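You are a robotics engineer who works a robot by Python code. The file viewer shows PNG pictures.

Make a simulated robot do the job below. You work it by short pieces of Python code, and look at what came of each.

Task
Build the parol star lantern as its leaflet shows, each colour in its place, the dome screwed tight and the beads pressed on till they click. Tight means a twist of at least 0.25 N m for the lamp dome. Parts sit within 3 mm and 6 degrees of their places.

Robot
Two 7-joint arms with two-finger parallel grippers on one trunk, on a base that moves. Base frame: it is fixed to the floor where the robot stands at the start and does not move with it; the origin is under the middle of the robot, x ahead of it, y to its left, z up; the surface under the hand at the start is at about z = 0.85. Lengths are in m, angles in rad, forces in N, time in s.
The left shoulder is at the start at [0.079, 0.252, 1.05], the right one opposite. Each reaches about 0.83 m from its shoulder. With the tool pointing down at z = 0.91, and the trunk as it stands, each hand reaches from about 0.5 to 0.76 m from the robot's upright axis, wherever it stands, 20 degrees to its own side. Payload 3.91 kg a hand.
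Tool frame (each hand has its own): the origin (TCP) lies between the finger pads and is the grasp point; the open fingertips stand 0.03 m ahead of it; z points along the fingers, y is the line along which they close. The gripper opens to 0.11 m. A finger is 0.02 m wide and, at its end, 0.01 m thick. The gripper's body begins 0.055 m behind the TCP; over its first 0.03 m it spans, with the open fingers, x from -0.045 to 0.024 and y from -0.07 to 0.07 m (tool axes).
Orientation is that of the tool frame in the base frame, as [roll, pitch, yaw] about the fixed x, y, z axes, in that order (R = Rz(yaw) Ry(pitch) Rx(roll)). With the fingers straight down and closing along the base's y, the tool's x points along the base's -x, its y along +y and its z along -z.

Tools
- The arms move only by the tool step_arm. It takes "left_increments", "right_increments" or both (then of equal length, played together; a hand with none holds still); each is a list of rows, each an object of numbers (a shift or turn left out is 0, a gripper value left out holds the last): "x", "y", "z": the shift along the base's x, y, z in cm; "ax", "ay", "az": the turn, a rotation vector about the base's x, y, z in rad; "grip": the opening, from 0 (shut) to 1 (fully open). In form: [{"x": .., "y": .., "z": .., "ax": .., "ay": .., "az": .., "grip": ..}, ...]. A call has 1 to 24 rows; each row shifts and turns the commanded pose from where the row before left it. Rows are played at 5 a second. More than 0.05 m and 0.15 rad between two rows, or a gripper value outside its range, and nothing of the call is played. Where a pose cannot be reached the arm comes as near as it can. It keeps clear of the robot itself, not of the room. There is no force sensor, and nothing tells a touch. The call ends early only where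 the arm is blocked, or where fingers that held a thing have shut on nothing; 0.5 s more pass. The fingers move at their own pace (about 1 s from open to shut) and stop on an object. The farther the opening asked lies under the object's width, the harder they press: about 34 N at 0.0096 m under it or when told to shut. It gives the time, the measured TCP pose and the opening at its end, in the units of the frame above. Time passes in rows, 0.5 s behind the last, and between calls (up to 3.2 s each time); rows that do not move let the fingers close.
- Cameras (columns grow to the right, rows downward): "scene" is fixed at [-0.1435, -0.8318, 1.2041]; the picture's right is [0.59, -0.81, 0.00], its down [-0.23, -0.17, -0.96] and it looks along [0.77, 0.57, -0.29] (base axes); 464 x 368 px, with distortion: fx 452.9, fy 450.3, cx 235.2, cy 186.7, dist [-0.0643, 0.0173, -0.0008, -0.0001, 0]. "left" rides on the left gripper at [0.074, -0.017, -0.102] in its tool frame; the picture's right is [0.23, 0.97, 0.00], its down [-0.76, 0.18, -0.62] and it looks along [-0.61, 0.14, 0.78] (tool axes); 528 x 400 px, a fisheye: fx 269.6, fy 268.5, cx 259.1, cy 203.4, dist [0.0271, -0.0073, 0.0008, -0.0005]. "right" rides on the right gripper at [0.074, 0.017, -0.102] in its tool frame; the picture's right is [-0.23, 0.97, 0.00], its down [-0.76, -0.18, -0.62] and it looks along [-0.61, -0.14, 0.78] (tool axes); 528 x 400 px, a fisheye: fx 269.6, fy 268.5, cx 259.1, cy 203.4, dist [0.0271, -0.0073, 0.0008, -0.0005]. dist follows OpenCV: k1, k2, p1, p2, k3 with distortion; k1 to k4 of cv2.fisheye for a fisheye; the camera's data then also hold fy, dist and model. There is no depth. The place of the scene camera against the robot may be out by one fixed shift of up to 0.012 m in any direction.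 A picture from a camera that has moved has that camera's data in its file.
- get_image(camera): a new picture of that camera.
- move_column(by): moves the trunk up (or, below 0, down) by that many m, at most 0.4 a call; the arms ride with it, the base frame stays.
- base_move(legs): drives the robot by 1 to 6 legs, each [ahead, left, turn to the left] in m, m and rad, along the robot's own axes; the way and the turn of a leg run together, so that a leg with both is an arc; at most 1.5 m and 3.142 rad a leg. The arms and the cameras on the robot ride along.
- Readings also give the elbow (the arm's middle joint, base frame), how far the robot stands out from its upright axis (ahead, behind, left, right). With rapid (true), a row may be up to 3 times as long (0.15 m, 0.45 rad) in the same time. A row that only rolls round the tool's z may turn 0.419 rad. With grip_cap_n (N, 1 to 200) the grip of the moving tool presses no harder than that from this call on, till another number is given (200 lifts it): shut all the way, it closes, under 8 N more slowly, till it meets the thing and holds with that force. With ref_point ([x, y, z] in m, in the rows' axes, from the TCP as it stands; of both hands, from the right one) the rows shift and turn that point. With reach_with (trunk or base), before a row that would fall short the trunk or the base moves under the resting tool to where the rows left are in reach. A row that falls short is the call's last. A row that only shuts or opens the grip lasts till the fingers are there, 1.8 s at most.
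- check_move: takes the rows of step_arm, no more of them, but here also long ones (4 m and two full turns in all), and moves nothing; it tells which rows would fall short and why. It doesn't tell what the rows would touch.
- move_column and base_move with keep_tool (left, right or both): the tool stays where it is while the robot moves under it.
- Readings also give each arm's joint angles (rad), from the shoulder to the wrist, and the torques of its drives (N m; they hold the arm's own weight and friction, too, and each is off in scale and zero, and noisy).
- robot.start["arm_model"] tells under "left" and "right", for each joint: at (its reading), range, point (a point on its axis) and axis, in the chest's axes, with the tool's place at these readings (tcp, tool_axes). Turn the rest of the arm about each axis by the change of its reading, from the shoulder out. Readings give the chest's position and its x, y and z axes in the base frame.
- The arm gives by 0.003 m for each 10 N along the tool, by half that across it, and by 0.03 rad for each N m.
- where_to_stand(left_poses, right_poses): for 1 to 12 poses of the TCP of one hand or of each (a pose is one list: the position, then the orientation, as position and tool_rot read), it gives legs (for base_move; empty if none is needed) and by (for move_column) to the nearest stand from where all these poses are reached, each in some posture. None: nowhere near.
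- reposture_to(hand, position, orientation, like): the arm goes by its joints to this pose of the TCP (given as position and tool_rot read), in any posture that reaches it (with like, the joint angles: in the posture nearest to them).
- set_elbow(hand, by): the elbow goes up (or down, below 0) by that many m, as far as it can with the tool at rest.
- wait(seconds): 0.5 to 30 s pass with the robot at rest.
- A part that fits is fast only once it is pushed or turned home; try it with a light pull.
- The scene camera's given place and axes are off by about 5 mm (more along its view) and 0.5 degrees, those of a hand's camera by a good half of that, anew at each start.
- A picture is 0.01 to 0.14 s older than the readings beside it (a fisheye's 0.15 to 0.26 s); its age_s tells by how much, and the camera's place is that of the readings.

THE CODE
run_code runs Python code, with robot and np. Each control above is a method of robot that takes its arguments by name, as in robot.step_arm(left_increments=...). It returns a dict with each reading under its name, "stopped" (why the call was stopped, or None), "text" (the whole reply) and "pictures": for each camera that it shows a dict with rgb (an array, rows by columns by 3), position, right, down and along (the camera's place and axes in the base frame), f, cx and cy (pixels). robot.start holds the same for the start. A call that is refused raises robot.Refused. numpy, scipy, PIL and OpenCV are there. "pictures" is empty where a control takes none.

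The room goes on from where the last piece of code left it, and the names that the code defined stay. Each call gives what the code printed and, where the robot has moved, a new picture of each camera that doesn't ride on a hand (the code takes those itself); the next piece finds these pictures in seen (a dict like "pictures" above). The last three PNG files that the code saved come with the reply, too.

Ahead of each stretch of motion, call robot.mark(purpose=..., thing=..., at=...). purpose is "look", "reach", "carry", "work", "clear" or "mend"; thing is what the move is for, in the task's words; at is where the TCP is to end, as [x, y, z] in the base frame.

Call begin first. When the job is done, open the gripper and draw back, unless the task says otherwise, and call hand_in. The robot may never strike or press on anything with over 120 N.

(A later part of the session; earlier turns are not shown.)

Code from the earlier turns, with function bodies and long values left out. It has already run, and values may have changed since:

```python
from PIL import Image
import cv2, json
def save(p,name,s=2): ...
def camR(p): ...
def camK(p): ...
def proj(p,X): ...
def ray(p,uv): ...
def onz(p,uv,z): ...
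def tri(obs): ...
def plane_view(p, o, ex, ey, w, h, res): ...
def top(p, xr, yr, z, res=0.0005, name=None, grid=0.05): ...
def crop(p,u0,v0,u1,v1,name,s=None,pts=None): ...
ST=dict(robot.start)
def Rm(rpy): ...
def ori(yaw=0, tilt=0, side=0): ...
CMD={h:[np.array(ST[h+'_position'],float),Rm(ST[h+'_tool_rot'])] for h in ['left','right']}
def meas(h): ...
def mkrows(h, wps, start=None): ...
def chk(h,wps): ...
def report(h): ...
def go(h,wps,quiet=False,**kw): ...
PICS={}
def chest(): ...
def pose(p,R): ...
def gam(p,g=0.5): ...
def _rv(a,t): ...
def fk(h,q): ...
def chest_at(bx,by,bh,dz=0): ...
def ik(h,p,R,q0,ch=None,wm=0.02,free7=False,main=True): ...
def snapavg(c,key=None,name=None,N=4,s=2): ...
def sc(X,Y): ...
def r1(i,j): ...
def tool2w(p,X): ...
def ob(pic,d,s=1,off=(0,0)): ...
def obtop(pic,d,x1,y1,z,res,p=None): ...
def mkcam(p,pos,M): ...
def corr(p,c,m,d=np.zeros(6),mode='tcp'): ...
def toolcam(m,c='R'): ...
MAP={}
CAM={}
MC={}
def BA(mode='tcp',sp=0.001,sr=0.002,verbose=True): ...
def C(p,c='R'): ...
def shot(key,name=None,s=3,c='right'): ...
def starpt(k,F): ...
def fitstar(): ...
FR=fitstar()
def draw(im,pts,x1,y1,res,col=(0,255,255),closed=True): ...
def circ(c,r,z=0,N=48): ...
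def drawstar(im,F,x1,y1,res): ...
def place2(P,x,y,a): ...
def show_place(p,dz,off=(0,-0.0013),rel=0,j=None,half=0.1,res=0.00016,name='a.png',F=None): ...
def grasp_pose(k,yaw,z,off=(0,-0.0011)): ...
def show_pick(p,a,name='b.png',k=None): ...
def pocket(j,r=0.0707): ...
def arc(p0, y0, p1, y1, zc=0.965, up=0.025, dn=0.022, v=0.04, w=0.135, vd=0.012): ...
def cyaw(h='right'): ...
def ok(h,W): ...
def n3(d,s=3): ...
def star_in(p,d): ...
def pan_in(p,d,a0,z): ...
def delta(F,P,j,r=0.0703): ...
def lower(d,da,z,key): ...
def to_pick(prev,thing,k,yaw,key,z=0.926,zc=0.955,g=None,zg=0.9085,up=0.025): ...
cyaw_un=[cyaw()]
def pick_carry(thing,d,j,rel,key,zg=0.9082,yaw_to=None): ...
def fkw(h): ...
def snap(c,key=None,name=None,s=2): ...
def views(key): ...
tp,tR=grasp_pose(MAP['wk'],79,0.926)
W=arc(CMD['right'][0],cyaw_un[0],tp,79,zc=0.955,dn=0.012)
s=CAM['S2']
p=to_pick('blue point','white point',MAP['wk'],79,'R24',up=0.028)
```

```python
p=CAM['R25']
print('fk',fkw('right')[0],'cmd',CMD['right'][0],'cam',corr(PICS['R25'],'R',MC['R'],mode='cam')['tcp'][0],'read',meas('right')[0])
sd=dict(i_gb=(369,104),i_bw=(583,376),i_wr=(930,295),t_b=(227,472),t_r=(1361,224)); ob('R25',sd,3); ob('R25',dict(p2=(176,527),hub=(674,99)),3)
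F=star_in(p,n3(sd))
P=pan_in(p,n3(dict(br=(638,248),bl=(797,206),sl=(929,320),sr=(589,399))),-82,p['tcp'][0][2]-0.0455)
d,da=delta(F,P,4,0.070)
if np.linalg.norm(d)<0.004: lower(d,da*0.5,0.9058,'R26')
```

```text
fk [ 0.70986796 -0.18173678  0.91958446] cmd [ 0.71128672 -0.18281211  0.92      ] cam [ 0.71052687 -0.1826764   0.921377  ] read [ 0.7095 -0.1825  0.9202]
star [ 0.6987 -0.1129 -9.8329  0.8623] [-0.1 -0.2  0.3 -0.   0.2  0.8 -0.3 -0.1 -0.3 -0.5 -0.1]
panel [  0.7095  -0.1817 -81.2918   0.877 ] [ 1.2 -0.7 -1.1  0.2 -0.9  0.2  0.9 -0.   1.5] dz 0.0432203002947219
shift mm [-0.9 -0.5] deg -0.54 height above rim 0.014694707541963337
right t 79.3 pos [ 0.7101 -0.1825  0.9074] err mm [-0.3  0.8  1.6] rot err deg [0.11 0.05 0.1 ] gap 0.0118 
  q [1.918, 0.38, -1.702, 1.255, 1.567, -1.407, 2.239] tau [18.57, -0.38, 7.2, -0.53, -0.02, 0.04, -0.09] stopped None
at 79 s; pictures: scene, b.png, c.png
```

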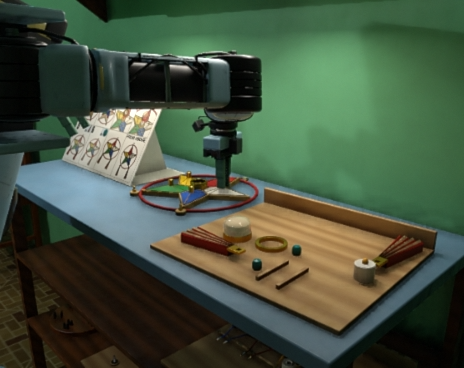

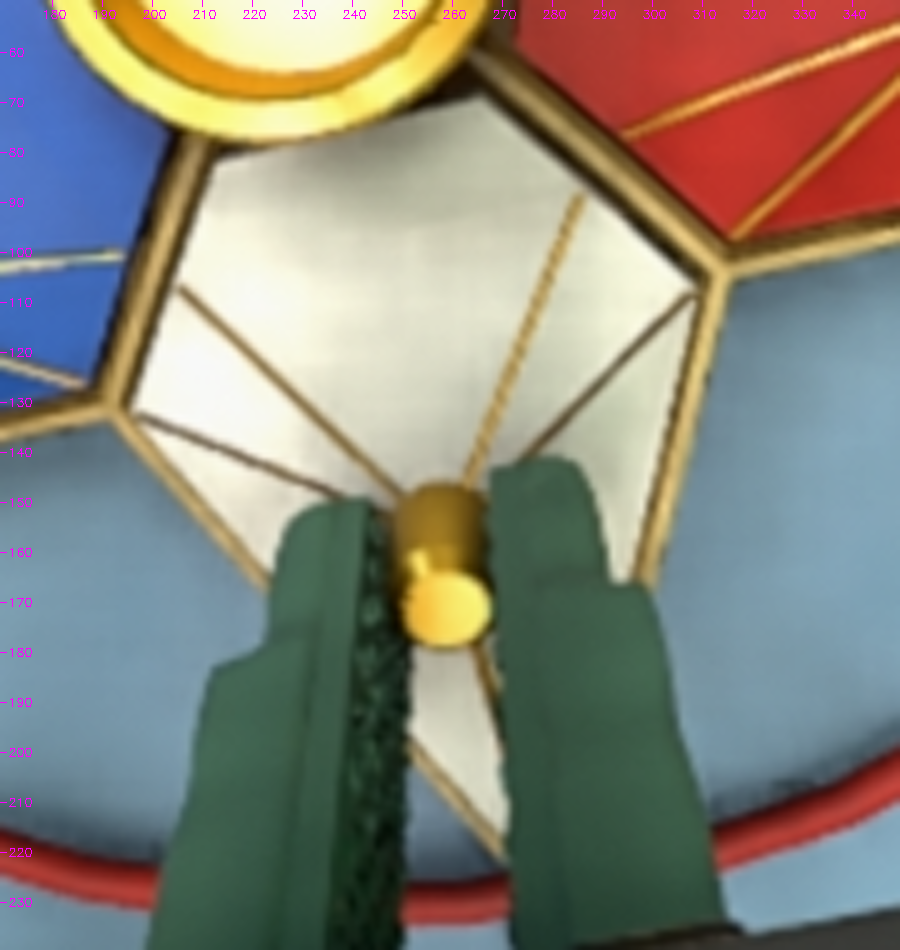

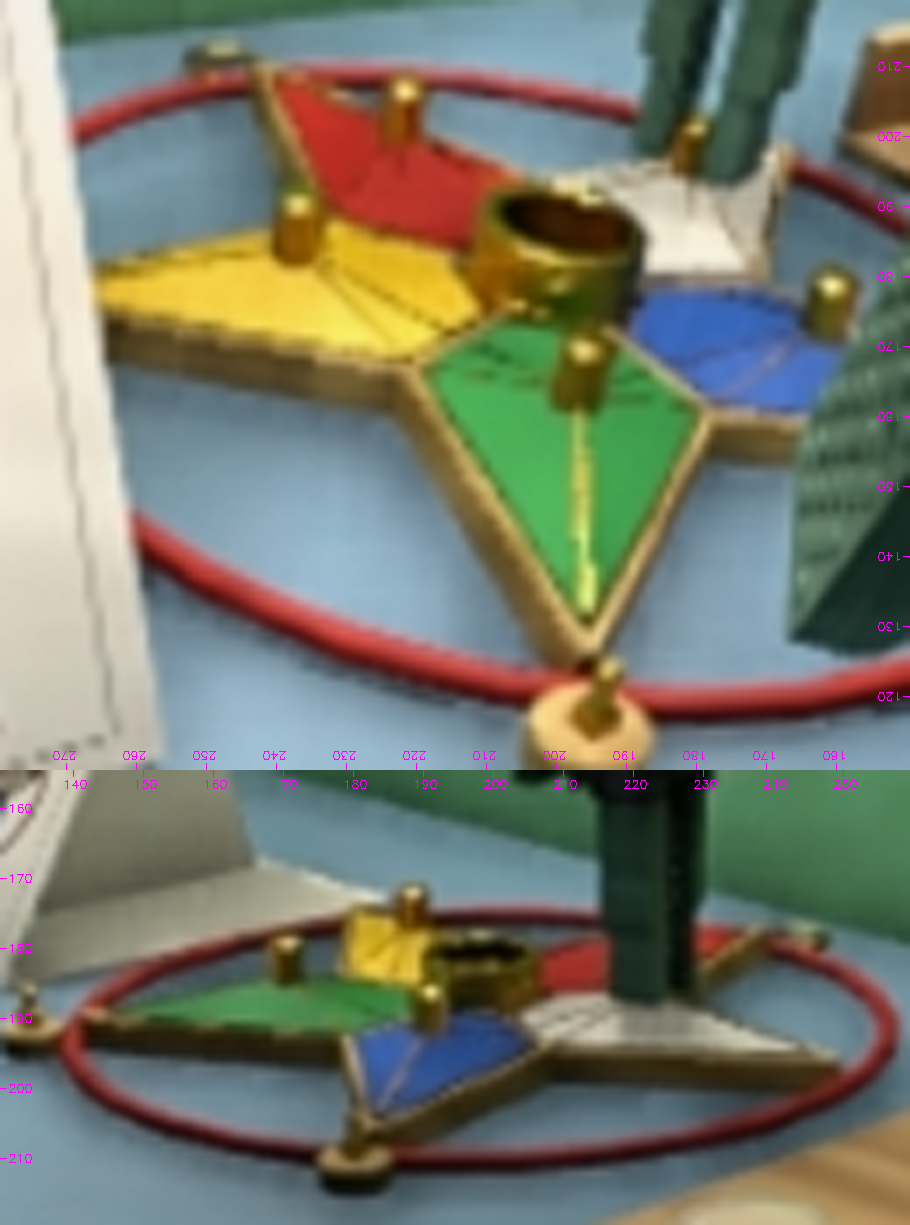

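```python
robot.mark(purpose='clear',thing='white point',at=(CMD['right'][0]+[0,0,0.028]).tolist())
go('right',[dict(g=0.034,n=1)]); cyaw_un[0]=cyaw()
p=shot('R27'); crop(p,160,20,360,240,'a.png')
BA('tcp',sp=0.0012,sr=0.0025); print({k:np.round(v,4).tolist() for k,v in MAP.items() if k[1:] not in ('bl','br','sl','sr')})
fitstar()
def cyl(p,im,u0,v0,s,c,r,z,col=(0,255,255)):
    uv=proj(p,circ(c,r,z)); cv2.polylines(im,[np.round(((uv-[u0,v0]+.5)*s-.5)*16).astype(np.int32)],True,col,1,cv2.LINE_AA,4)
def showc(p,cs,half,size=600):
    uv=proj(p,[*cs[0][0][:2],np.mean([c[2] for c in cs])])[0]; H,Wd=p['rgb'].shape[:2]
    u0=int(np.clip(uv[0]-half,0,Wd-2*half)); v0=int(np.clip(uv[1]-half,0,H-2*half)); s=size/(2*half)
    im=cv2.resize(np.asarray(p['rgb']).astype(np.uint8)[v0:v0+2*half,u0:u0+2*half],(size,size),interpolation=cv2.INTER_CUBIC)
    for c,r,z in cs: cyl(p,im,u0,v0,s,c,r,z)
    return im
rg=MAP['ring']; cs=[(rg,0.029,0.862),(rg,0.0225,0.862),(rg,0.029,0.856)]
fl=MAP['flame']; cc=[(fl,0.0155,0.856),(fl,0.0155,0.882)]
Image.fromarray(np.vstack([np.hstack([showc(CAM['S0'],cs,22,500),showc(CAM['R2'],cs,45,500),showc(CAM['R3'],cs,60,500)]),np.hstack([showc(CAM['S0'],cc,22,500),showc(CAM['R9'],cc,45,500),showc(CAM['R24'],cc,40,500)])])).save('b.png')
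hb=MAP['hub']; ch=[(hb,0.0205,hb[2]),(hb,0.0168,hb[2]),(hb,0.0205,0.8625),(hb,0.0168,0.866)]
dm=[0.511,-0.3675]; cd=[(dm,0.0275,0.856),(dm,0.0275,0.865),(dm,0.026,0.882),(dm,0.012,0.895)]
Image.fromarray(np.vstack([np.hstack([showc(CAM['S0'],ch,16,500),showc(CAM['R2'],ch,30,500),showc(CAM['R25'],ch,55,500)]),np.hstack([showc(CAM['S0'],cd,22,500),showc(CAM['R1'],cd,26,500),showc(CAM['L0'],cd,26,500)])])).save('c.png')
```

```text
right t 79.9 pos [ 0.7091 -0.1832  0.9066] err mm [-1.3  0.1  0.8] rot err deg [ 0.11  0.05 -0.3 ] gap 0.0337 
  q [1.916, 0.38, -1.703, 1.255, 1.566, -1.405, 2.248] tau [20.21, -0.35, 7.4, 0.18, 0.05, 0.06, 0.01] stopped None
L0 d [ 1.  -0.   0.6] [-0.02 -0.08 -0.1 ] rms 0.8 [('i_bw', array([1.2, 0.2])), ('i_gb', array([-0.1,  1. ])), ('i_yg', array([-2.4, -0.8]))]
L1 d [-0.4 -0.  -0.7] [0.06 0.09 0.07] rms 0.58 [('i_yg', array([-1.6,  0.3]))]
R0 d [-0.5  0.9  0.6] [ 0.22 -0.14 -0.25] rms 0.4 []
R1 d [ 0.1  1.  -0.7] [0.07 0.02 0.06] rms 0.29 [('p1', array([-1.2,  0.1]))]
R12 d [-1.1 -3.2  0.5] [ 0.03  0.02 -0.05] rms 0.34 [('i_yg', array([0.2, 1. ]))]
R16 d [ 1.4  0.1 -0.4] [ 0.03  0.   -0.03] rms 0.32 []
R19 d [1.8 0.4 1.2] [ 0.14 -0.05 -0.07] rms 0.31 []
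R2 d [-0.2 -0.4 -0.8] [ 0.01 -0.04  0.02] rms 0.31 []
R20 d [-1.3 -0.9 -1. ] [-0.17  0.08 -0.01] rms 0.67 [('i_gb', array([ 0.4, -1.7])), ('i_yg', array([-1. , -1.1]))]
R24 d [-0.2 -1.5 -1.3] [-0.    0.06 -0.  ] rms 0.26 []
R25 d [ 0.3  0.2 -1. ] [-0.03  0.03 -0.03] rms 0.25 []
R3 d [0.6 0.9 0.7] [-0.03 -0.07  0.06] rms 0.2 []
R5 d [-0.8  0.9  1. ] [-0.    0.06  0.12] rms 0.45 [('i_ry', array([1.2, 0.1]))]
R9 d [-0.3  0.4  1.4] [-0.06  0.05  0.17] rms 0.32 []
S0 d [ 0.  0. -0.] [0. 0. 0.] rms 0.29 [('i_wr', array([-1. ,  0.1]))]
fing [[-0.2, 0.1], [-0.1, 1.0], [0.6, 0.1], [0.4, 0.2], [-1.2, 0.3], [0.3, -0.8]]
R [-1.2 -0.3  2.3] [-0.06 -0.44  0.12]
L [-1.8 -1.4 -0.4] [0.11 0.03 0.14]
S [ 3.7 -4.2 -1.7] [-0.21  0.1  -0.26]
tcp cost 153.63520172007583
{'b1': [0.424, -0.4718, 0.864], 'b2': [0.511, -0.4974, 0.8642], 'bk': [0.6069, -0.4836, 0.8886], 'bt': [0.6723, -0.4917, 0.8634], 'e1': [0.4385, -0.4238, 0.8733], 'e2': [0.534, -0.6329, 0.8725], 'flame': [0.4953, -0.6256, 0.886], 'gk': [0.626, -0.3294, 0.8884], 'gt': [0.6891, -0.337, 0.8648], 'hub': [0.6992, -0.1127, 0.8804], 'i_bw': [0.6701, -0.1674, 0.862], 'i_gb': [0.6382, -0.102, 0.8627], 'i_ry': [0.7557, -0.0852, 0.8609], 'i_wr': [0.7422, -0.1566, 0.8622], 'i_yg': [0.6909, -0.051, 0.8622], 'p1': [0.5869, 0.0038, 0.8731], 'p2': [0.554, -0.1833, 0.8729], 'ring': [0.5155, -0.4424, 0.8618], 'rk': [0.6162, -0.4068, 0.8893], 'rt': [0.6809, -0.4145, 0.8638], 's1': [0.3904, -0.4934, 0.8629], 's2': [0.3863, -0.5332, 0.8621], 's3': [0.4696, -0.5028, 0.8606], 's4': [0.465, -0.5428, 0.861], 'wk': [0.4096, -0.6044, 0.8889], 'wt': [0.4223, -0.5407, 0.8629], 'yk': [0.5979, -0.5607, 0.8882], 'yt': [0.6617, -0.5692, 0.8636], 't_g': [0.5995, -0.0098, 0.8629], 't_r': [0.8403, -0.1374, 0.8627], 't_w': [0.7191, -0.2546, 0.8625], 't_y': [0.7682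, 0.0167, 0.8593], 't_b': [0.5701, -0.1756, 0.8624]}
[ 0.6994 -0.1123 -9.9933  0.862   0.0621  0.144 ] [[1.0, 0.1, -0.7], [-0.5, 0.1, 1.1], [-1.2, -1.8, 2.7], [-0.2, 0.2, -0.2], [-0.1, 1.0, -0.9], [0.1, 0.5, -0.8], [-0.1, 0.2, -0.4], [0.2, 0.3, -0.0], [0.4, -0.3, -0.5], [0.4, -0.3, -0.2]]
at 80 s; pictures: scene, a.png, b.png, c.png
```

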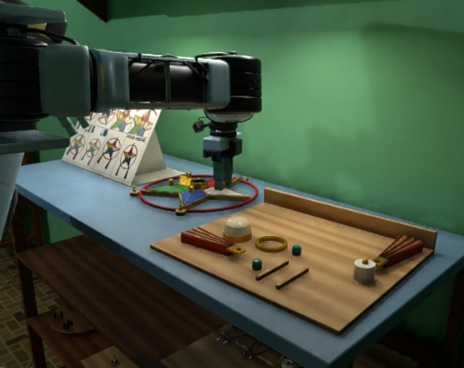

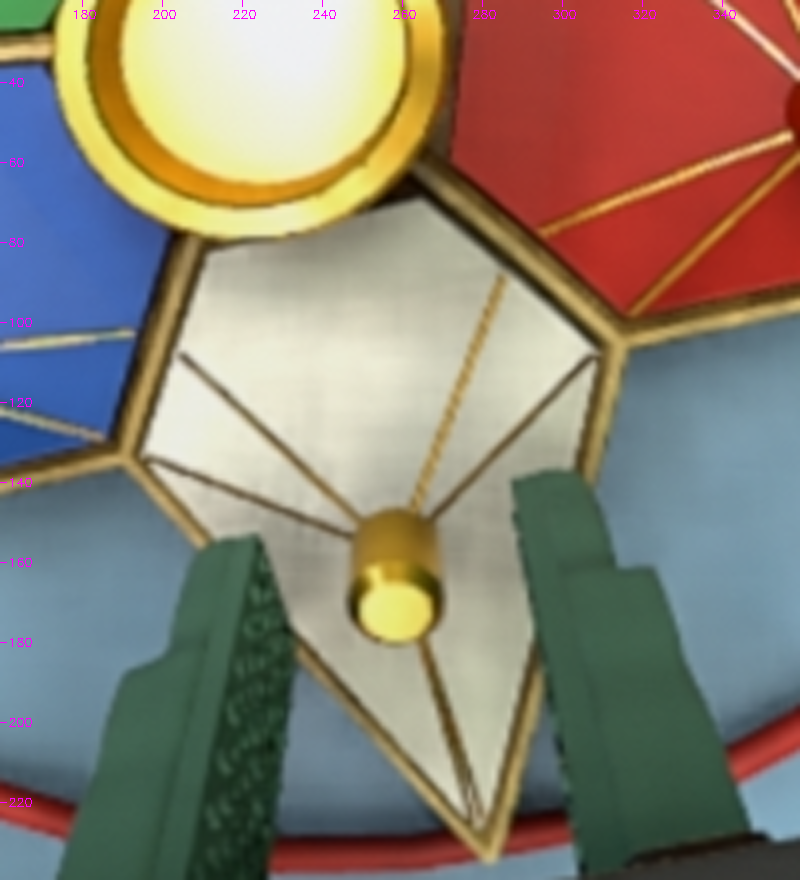

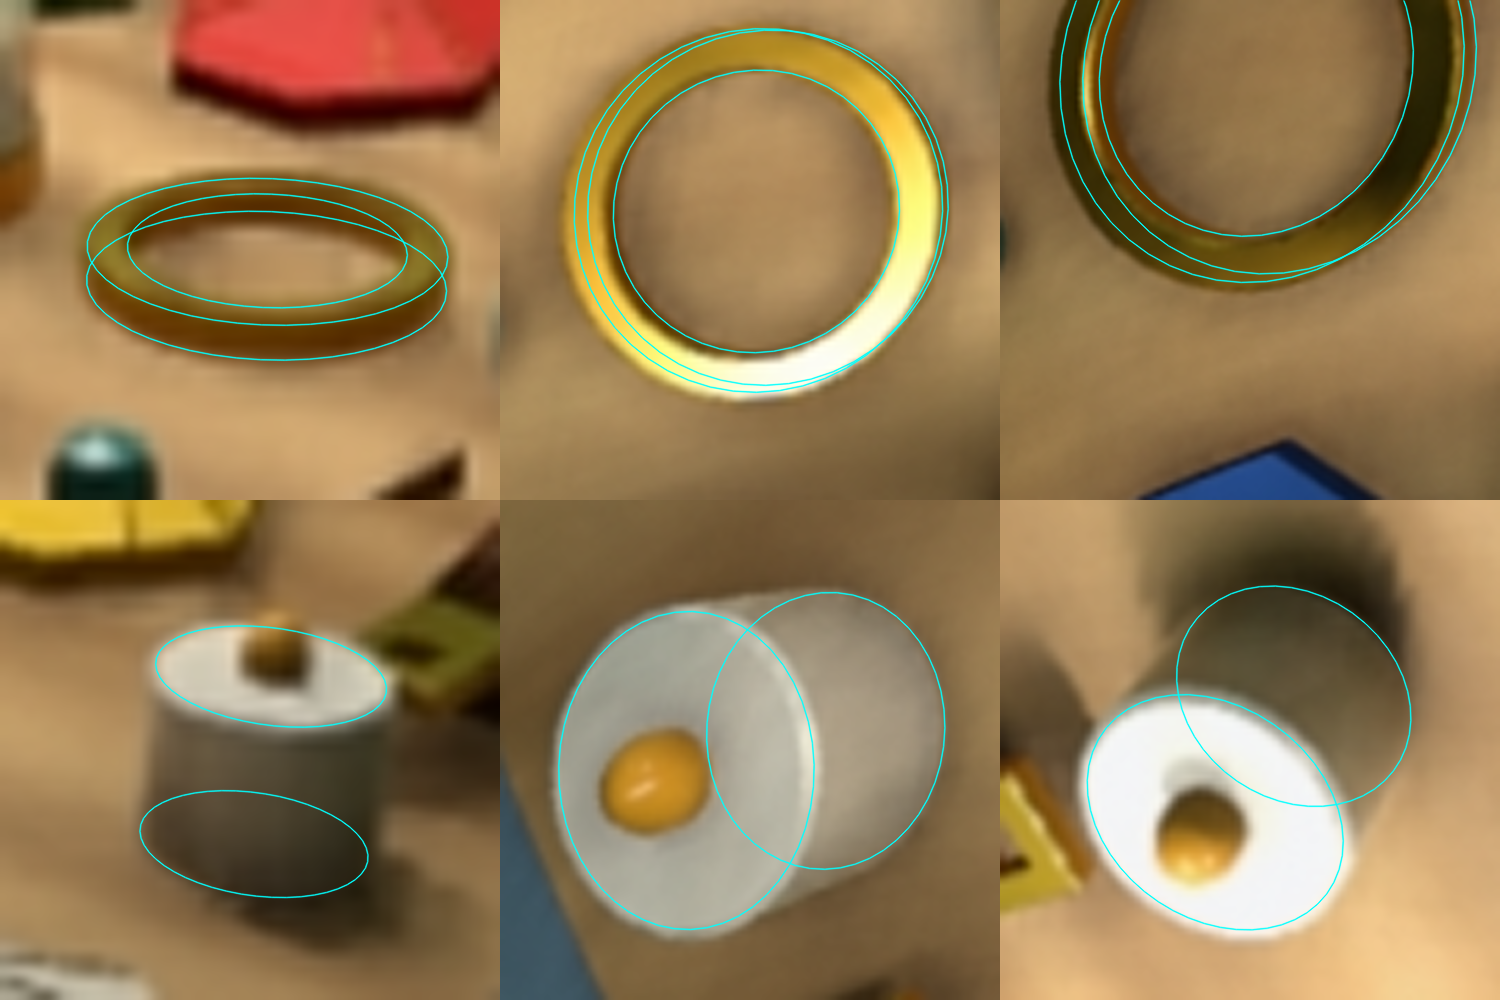

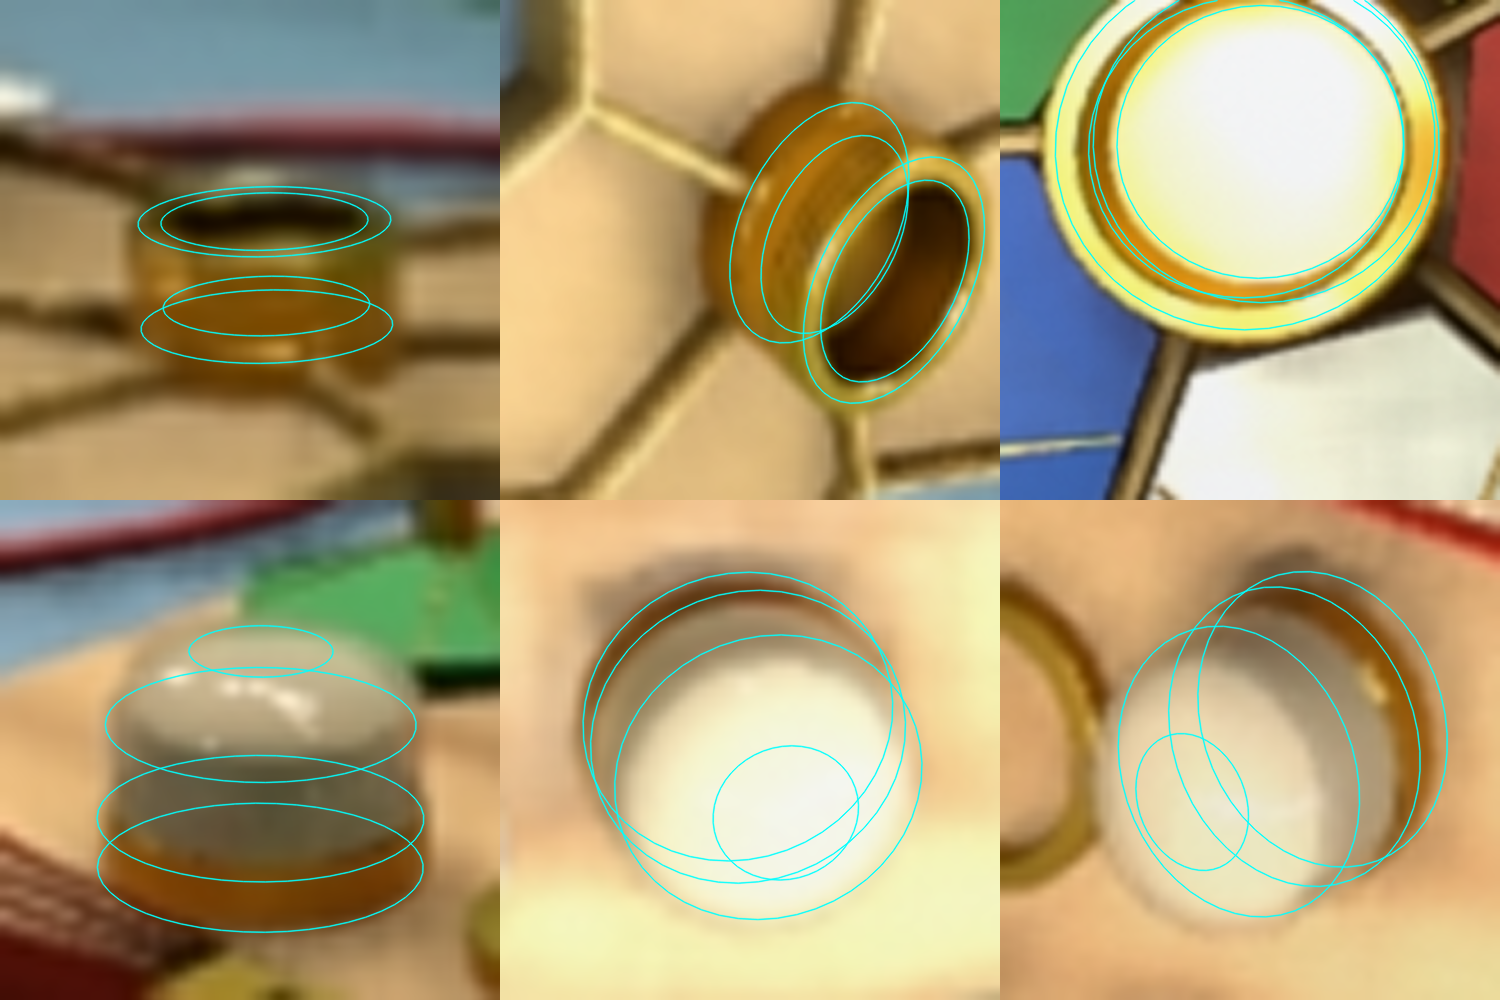

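```python
FR[:]=[0.6994,-0.1122,-9.9,0.8622,0.0621,0.1443]
OFF=(0,-0.0005)
def grasp_pose(k,yaw,z,off=None):
    off=off or OFF; R=ori(yaw); o=R.apply([-off[0],off[1],0]); return np.array([k[0]-o[0],k[1]-o[1],z]),R
print('knob in tool',[np.round(onz(toolcam(MC['R']),uv,0.02)[0],4) for uv in [(258.3,170.3),(259,172),(258.5,171.5)]])
p=to_pick('white point','ring',MAP['ring'],-85,'R28',z=0.908,zc=0.955,g=0.08,zg=0.8875,up=0.028)
def ctop(p,c,z,rs,half=0.05,res=0.00012,name=None,grid=0.01):
    x1,y1=c[0]+half,c[1]+half; im=top(p,(c[0]-half,x1),(c[1]-half,y1),z,res,grid=grid)
    for r in rs: draw(im,circ(c,r,N=90),x1,y1,res)
    n=int(2*half/res)-1; im=im[:n,:n]
    if name: Image.fromarray(im).save(name)
    return im
def axis(p,dz): t,R=p['tcp']; return t+R.apply([0,OFF[1],dz])
k=axis(p,p['tcp'][0][2]-0.8622); print(k); ctop(p,k,0.8622,[0.03,0.0235],name='b.png')
```

```text
knob in tool [array([ 0.0002, -0.0007,  0.02  ]), array([-0.0009, -0.0005,  0.02  ]), array([-0.0006, -0.0007,  0.02  ])]
every row is in reach
right t 83.1 pos [ 0.5142 -0.4395  0.9084] err mm [-1.8  2.8  0.4] rot err deg [ 0.13 -0.14  0.23] gap 0.0795 
  q [1.937, 1.34, -1.747, 2.002, 1.47, -1.374, 2.082] tau [10.56, -0.16, 7.76, 0.8, -0.02, 0.0, -0.01] stopped None
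[ 0.51381295 -0.43944261  0.86219895]
at 83 s; pictures: scene, a.png, b.png
```

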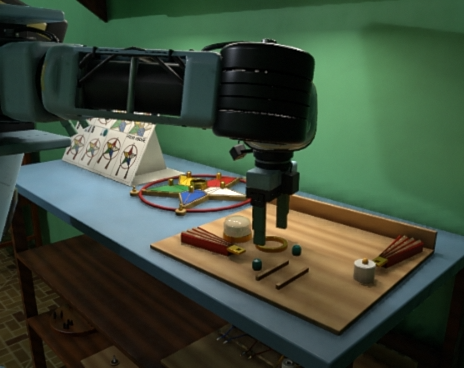

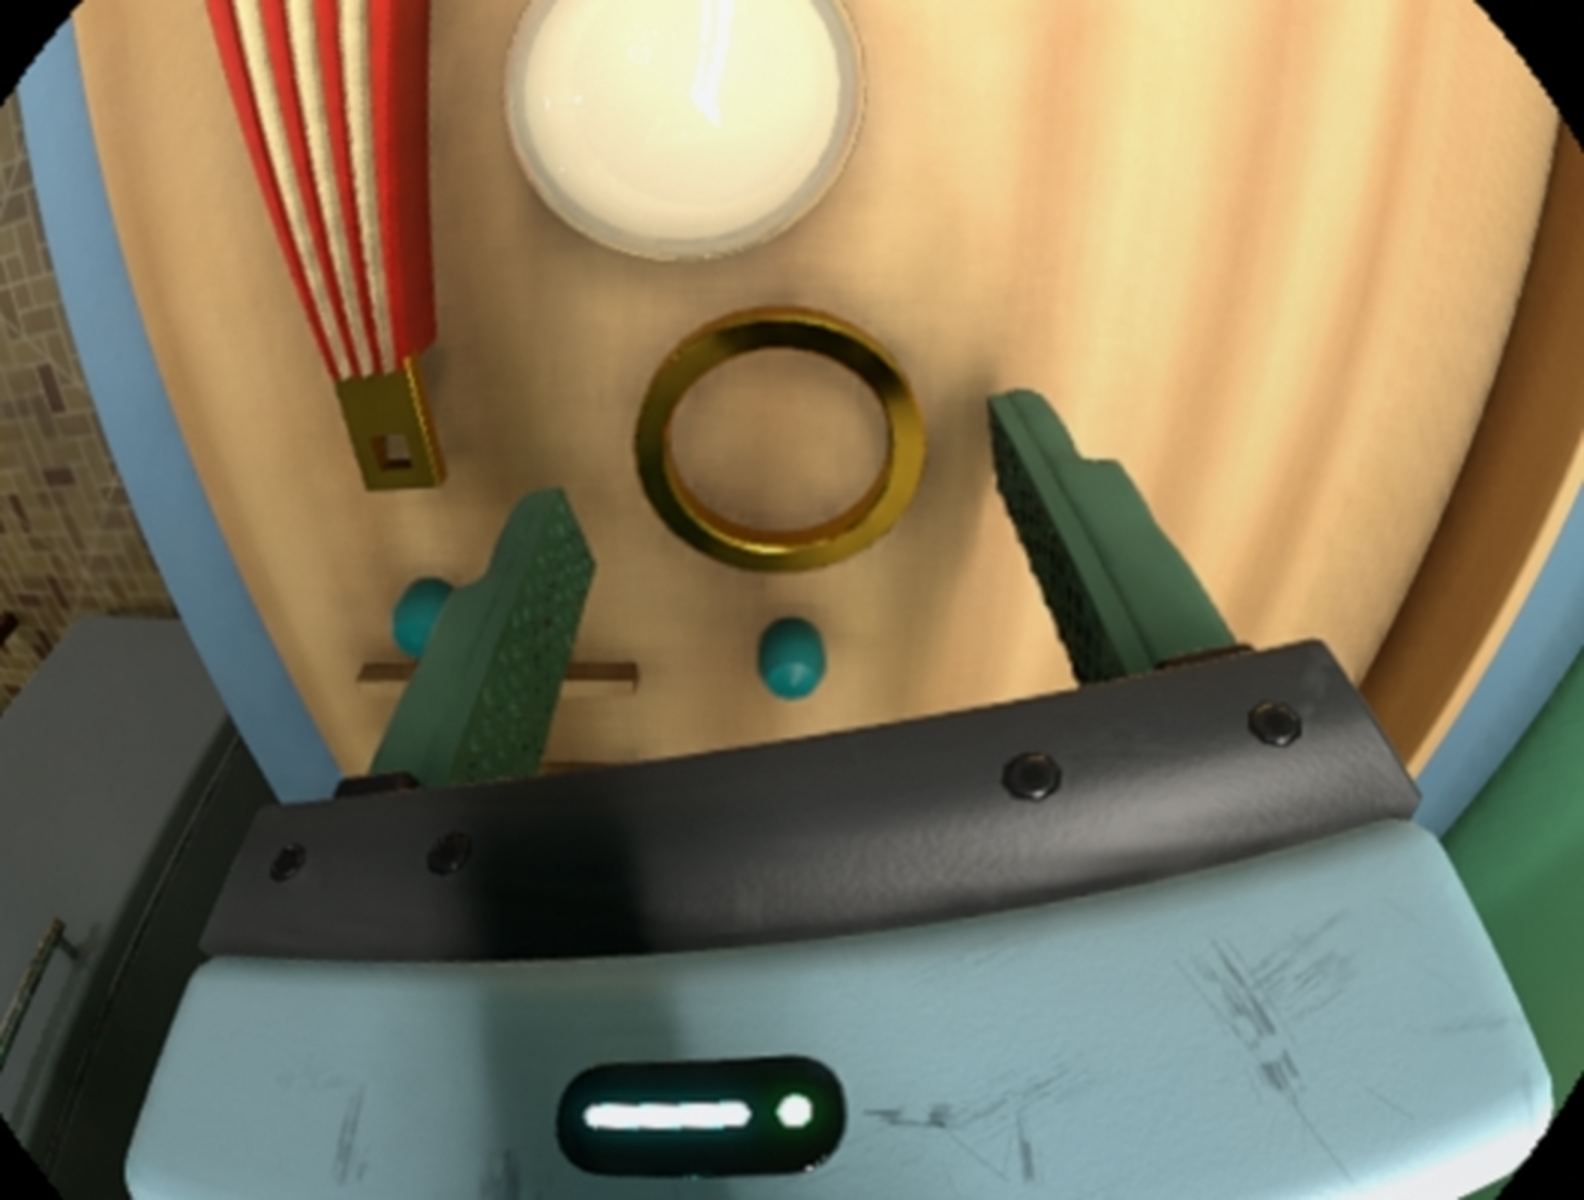

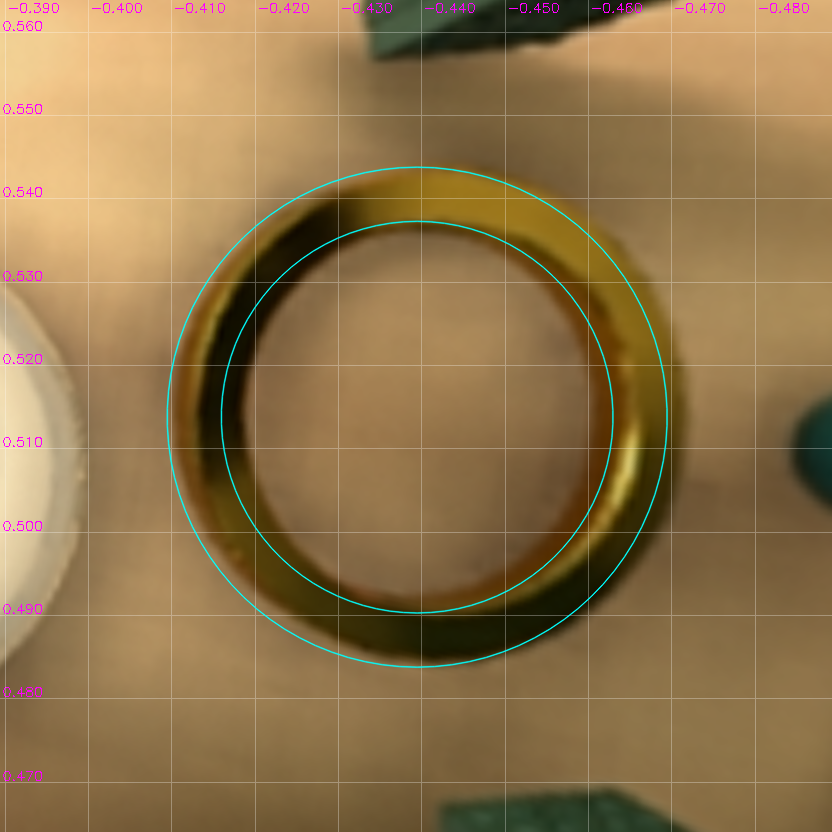

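```python
c=CMD['right'][0]
go('right',[dict(p=[c[0]+0.0003,c[1]-0.0025,0.8875],v=0.007,g=0.072)])
p=shot('R29','a.png')
k=axis(p,p['tcp'][0][2]-0.8622); print(k); ctop(p,k,0.8622,[0.03,0.0235],name='b.png')
s=shot('S2',c='scene'); crop(gam(s,0.7),235,210,315,270,'c.png')
```

```text
right t 84.0 pos [ 0.5156 -0.4445  0.8888] err mm [-0.7  0.3  1.3] rot err deg [ 0.02 -0.26 -0.12] gap 0.0722 
  q [1.895, 1.33, -1.759, 1.977, 1.442, -1.328, 2.08] tau [9.46, 0.91, 7.08, 1.17, 0.22, 0.14, 0.05] stopped None
[ 0.51522354 -0.44453215  0.86219798]
at 84 s; pictures: scene, a.png, b.png, c.png
```

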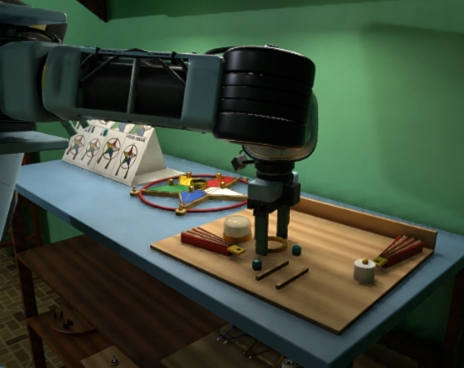

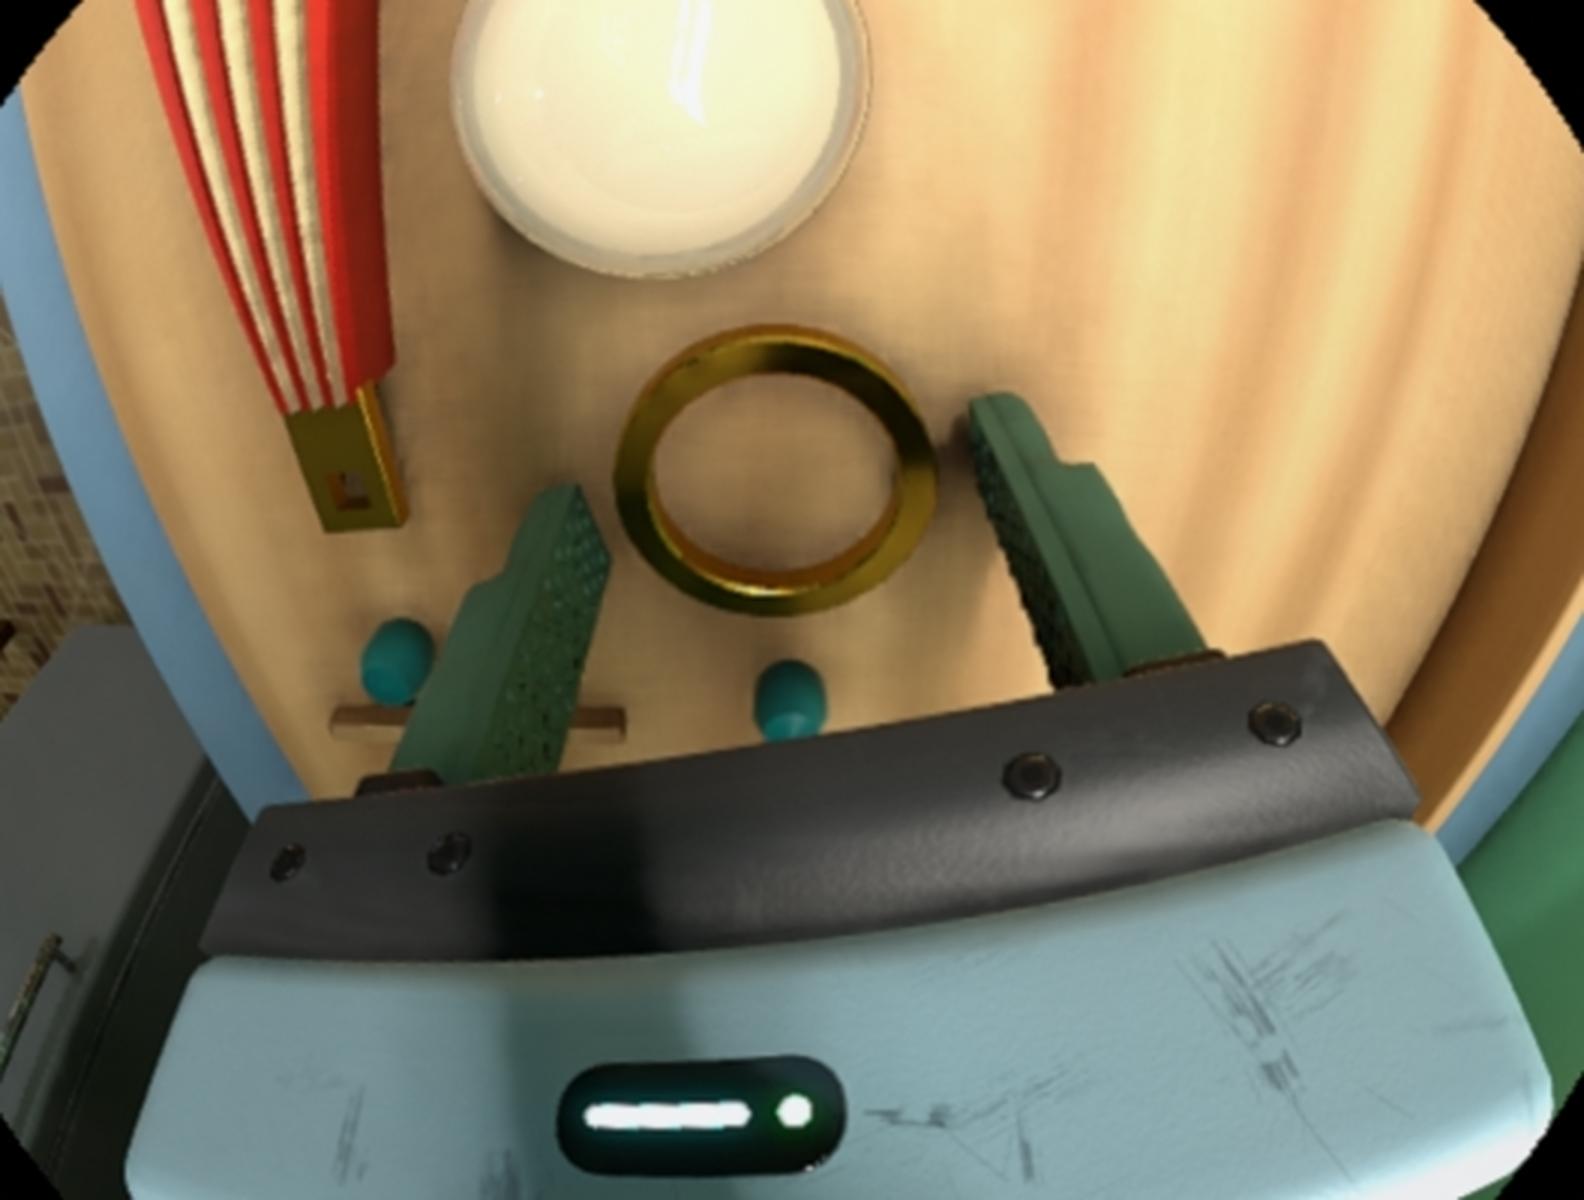

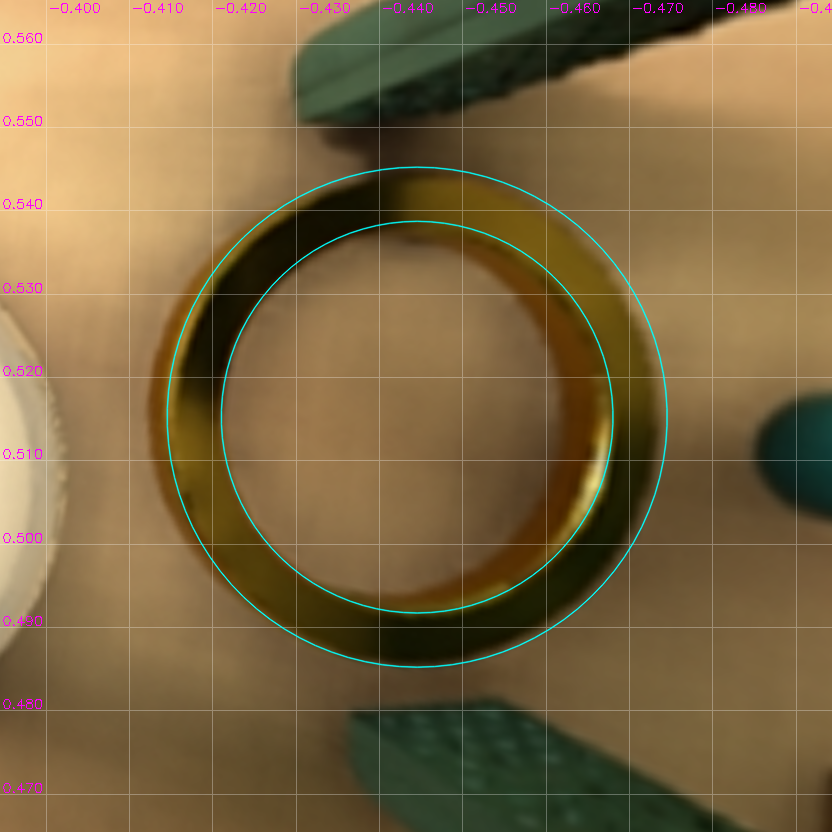

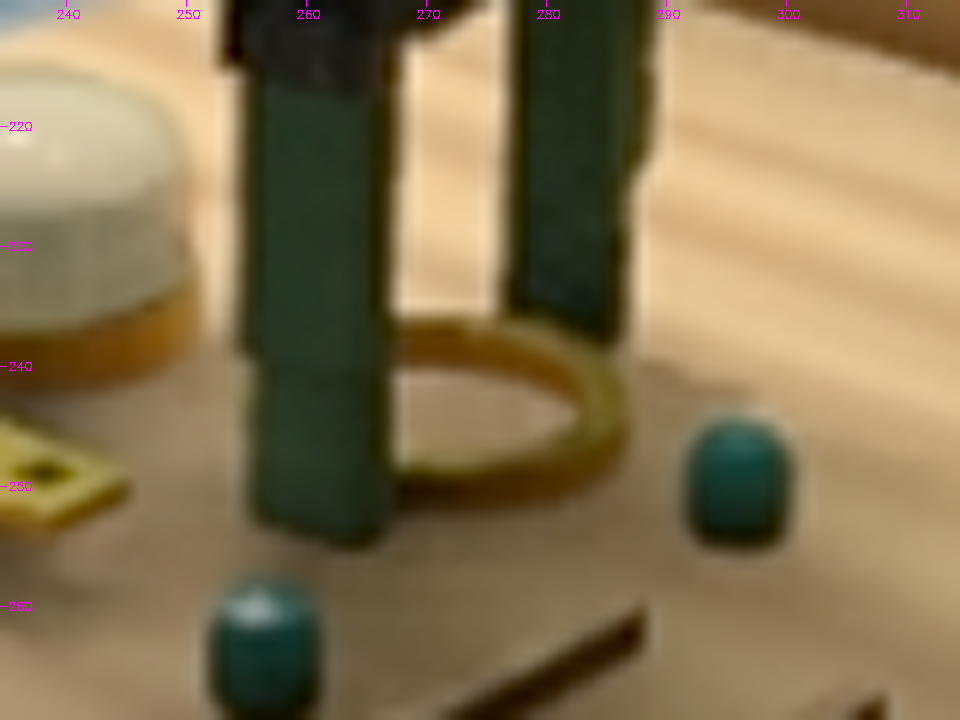

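```python
go('right',[dict(p=CMD['right'][0]+[-0.0004,0.0003,0.0004],g=0.064,n=1),dict(g=0,n=1)],grip_cap_n=18)
p=shot('R30'); k=axis(p,0.0262); ctop(p,k,k[2],[0.03,0.0235],name='b.png')
def carry(thing,k,yaw,z,zend,key,zc=0.965,up=0.035,dn=0.015,off=None):
    tp,tR=grasp_pose(k,yaw,z,off); W=arc(CMD['right'][0],cyaw_un[0],tp,yaw,zc=zc,up=up,dn=dn)
    if not ok('right',W): return None
    robot.mark(purpose='carry',thing=thing,at=[tp[0],tp[1],zend])
    go('right',W); cyaw_un[0]=yaw
    return shot(key,'a.png')
if 0.054<ST['right_finger_gap']<0.062:
    p=carry('ring',FR[:2],-64,0.918,0.8935,'R31',zc=0.955,up=0.045,dn=0.016)
    k=axis(p,0.0262); print(k)
    Image.fromarray(np.hstack([ctop(p,k,k[2],[0.0295,0.0235]),ctop(p,k,0.8805,[0.022,0.0178])])).save('c.png')
```

```text
right t 85.1 pos [ 0.515  -0.4435  0.8879] err mm [-0.9  1.   0. ] rot err deg [-0.06  0.03 -0.  ] gap 0.0586 
  q [1.895, 1.33, -1.759, 1.983, 1.442, -1.332, 2.084] tau [10.55, 0.94, 7.61, 0.82, 0.08, 0.05, -0.03] stopped None
every row is in reach
right t 89.3 pos [ 0.6983 -0.11    0.9193] err mm [-1.5  2.   1.3] rot err deg [ 0.11  0.16 -0.21] gap 0.0586 
  q [1.923, 0.239, -1.677, 1.232, 1.564, -1.44, 2.049] tau [19.91, 0.17, 7.38, 0.36, 0.02, 0.05, -0.01] stopped None
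[ 0.69777805 -0.11016497  0.89310095]
at 89 s; pictures: scene, b.png, a.png, c.png
```

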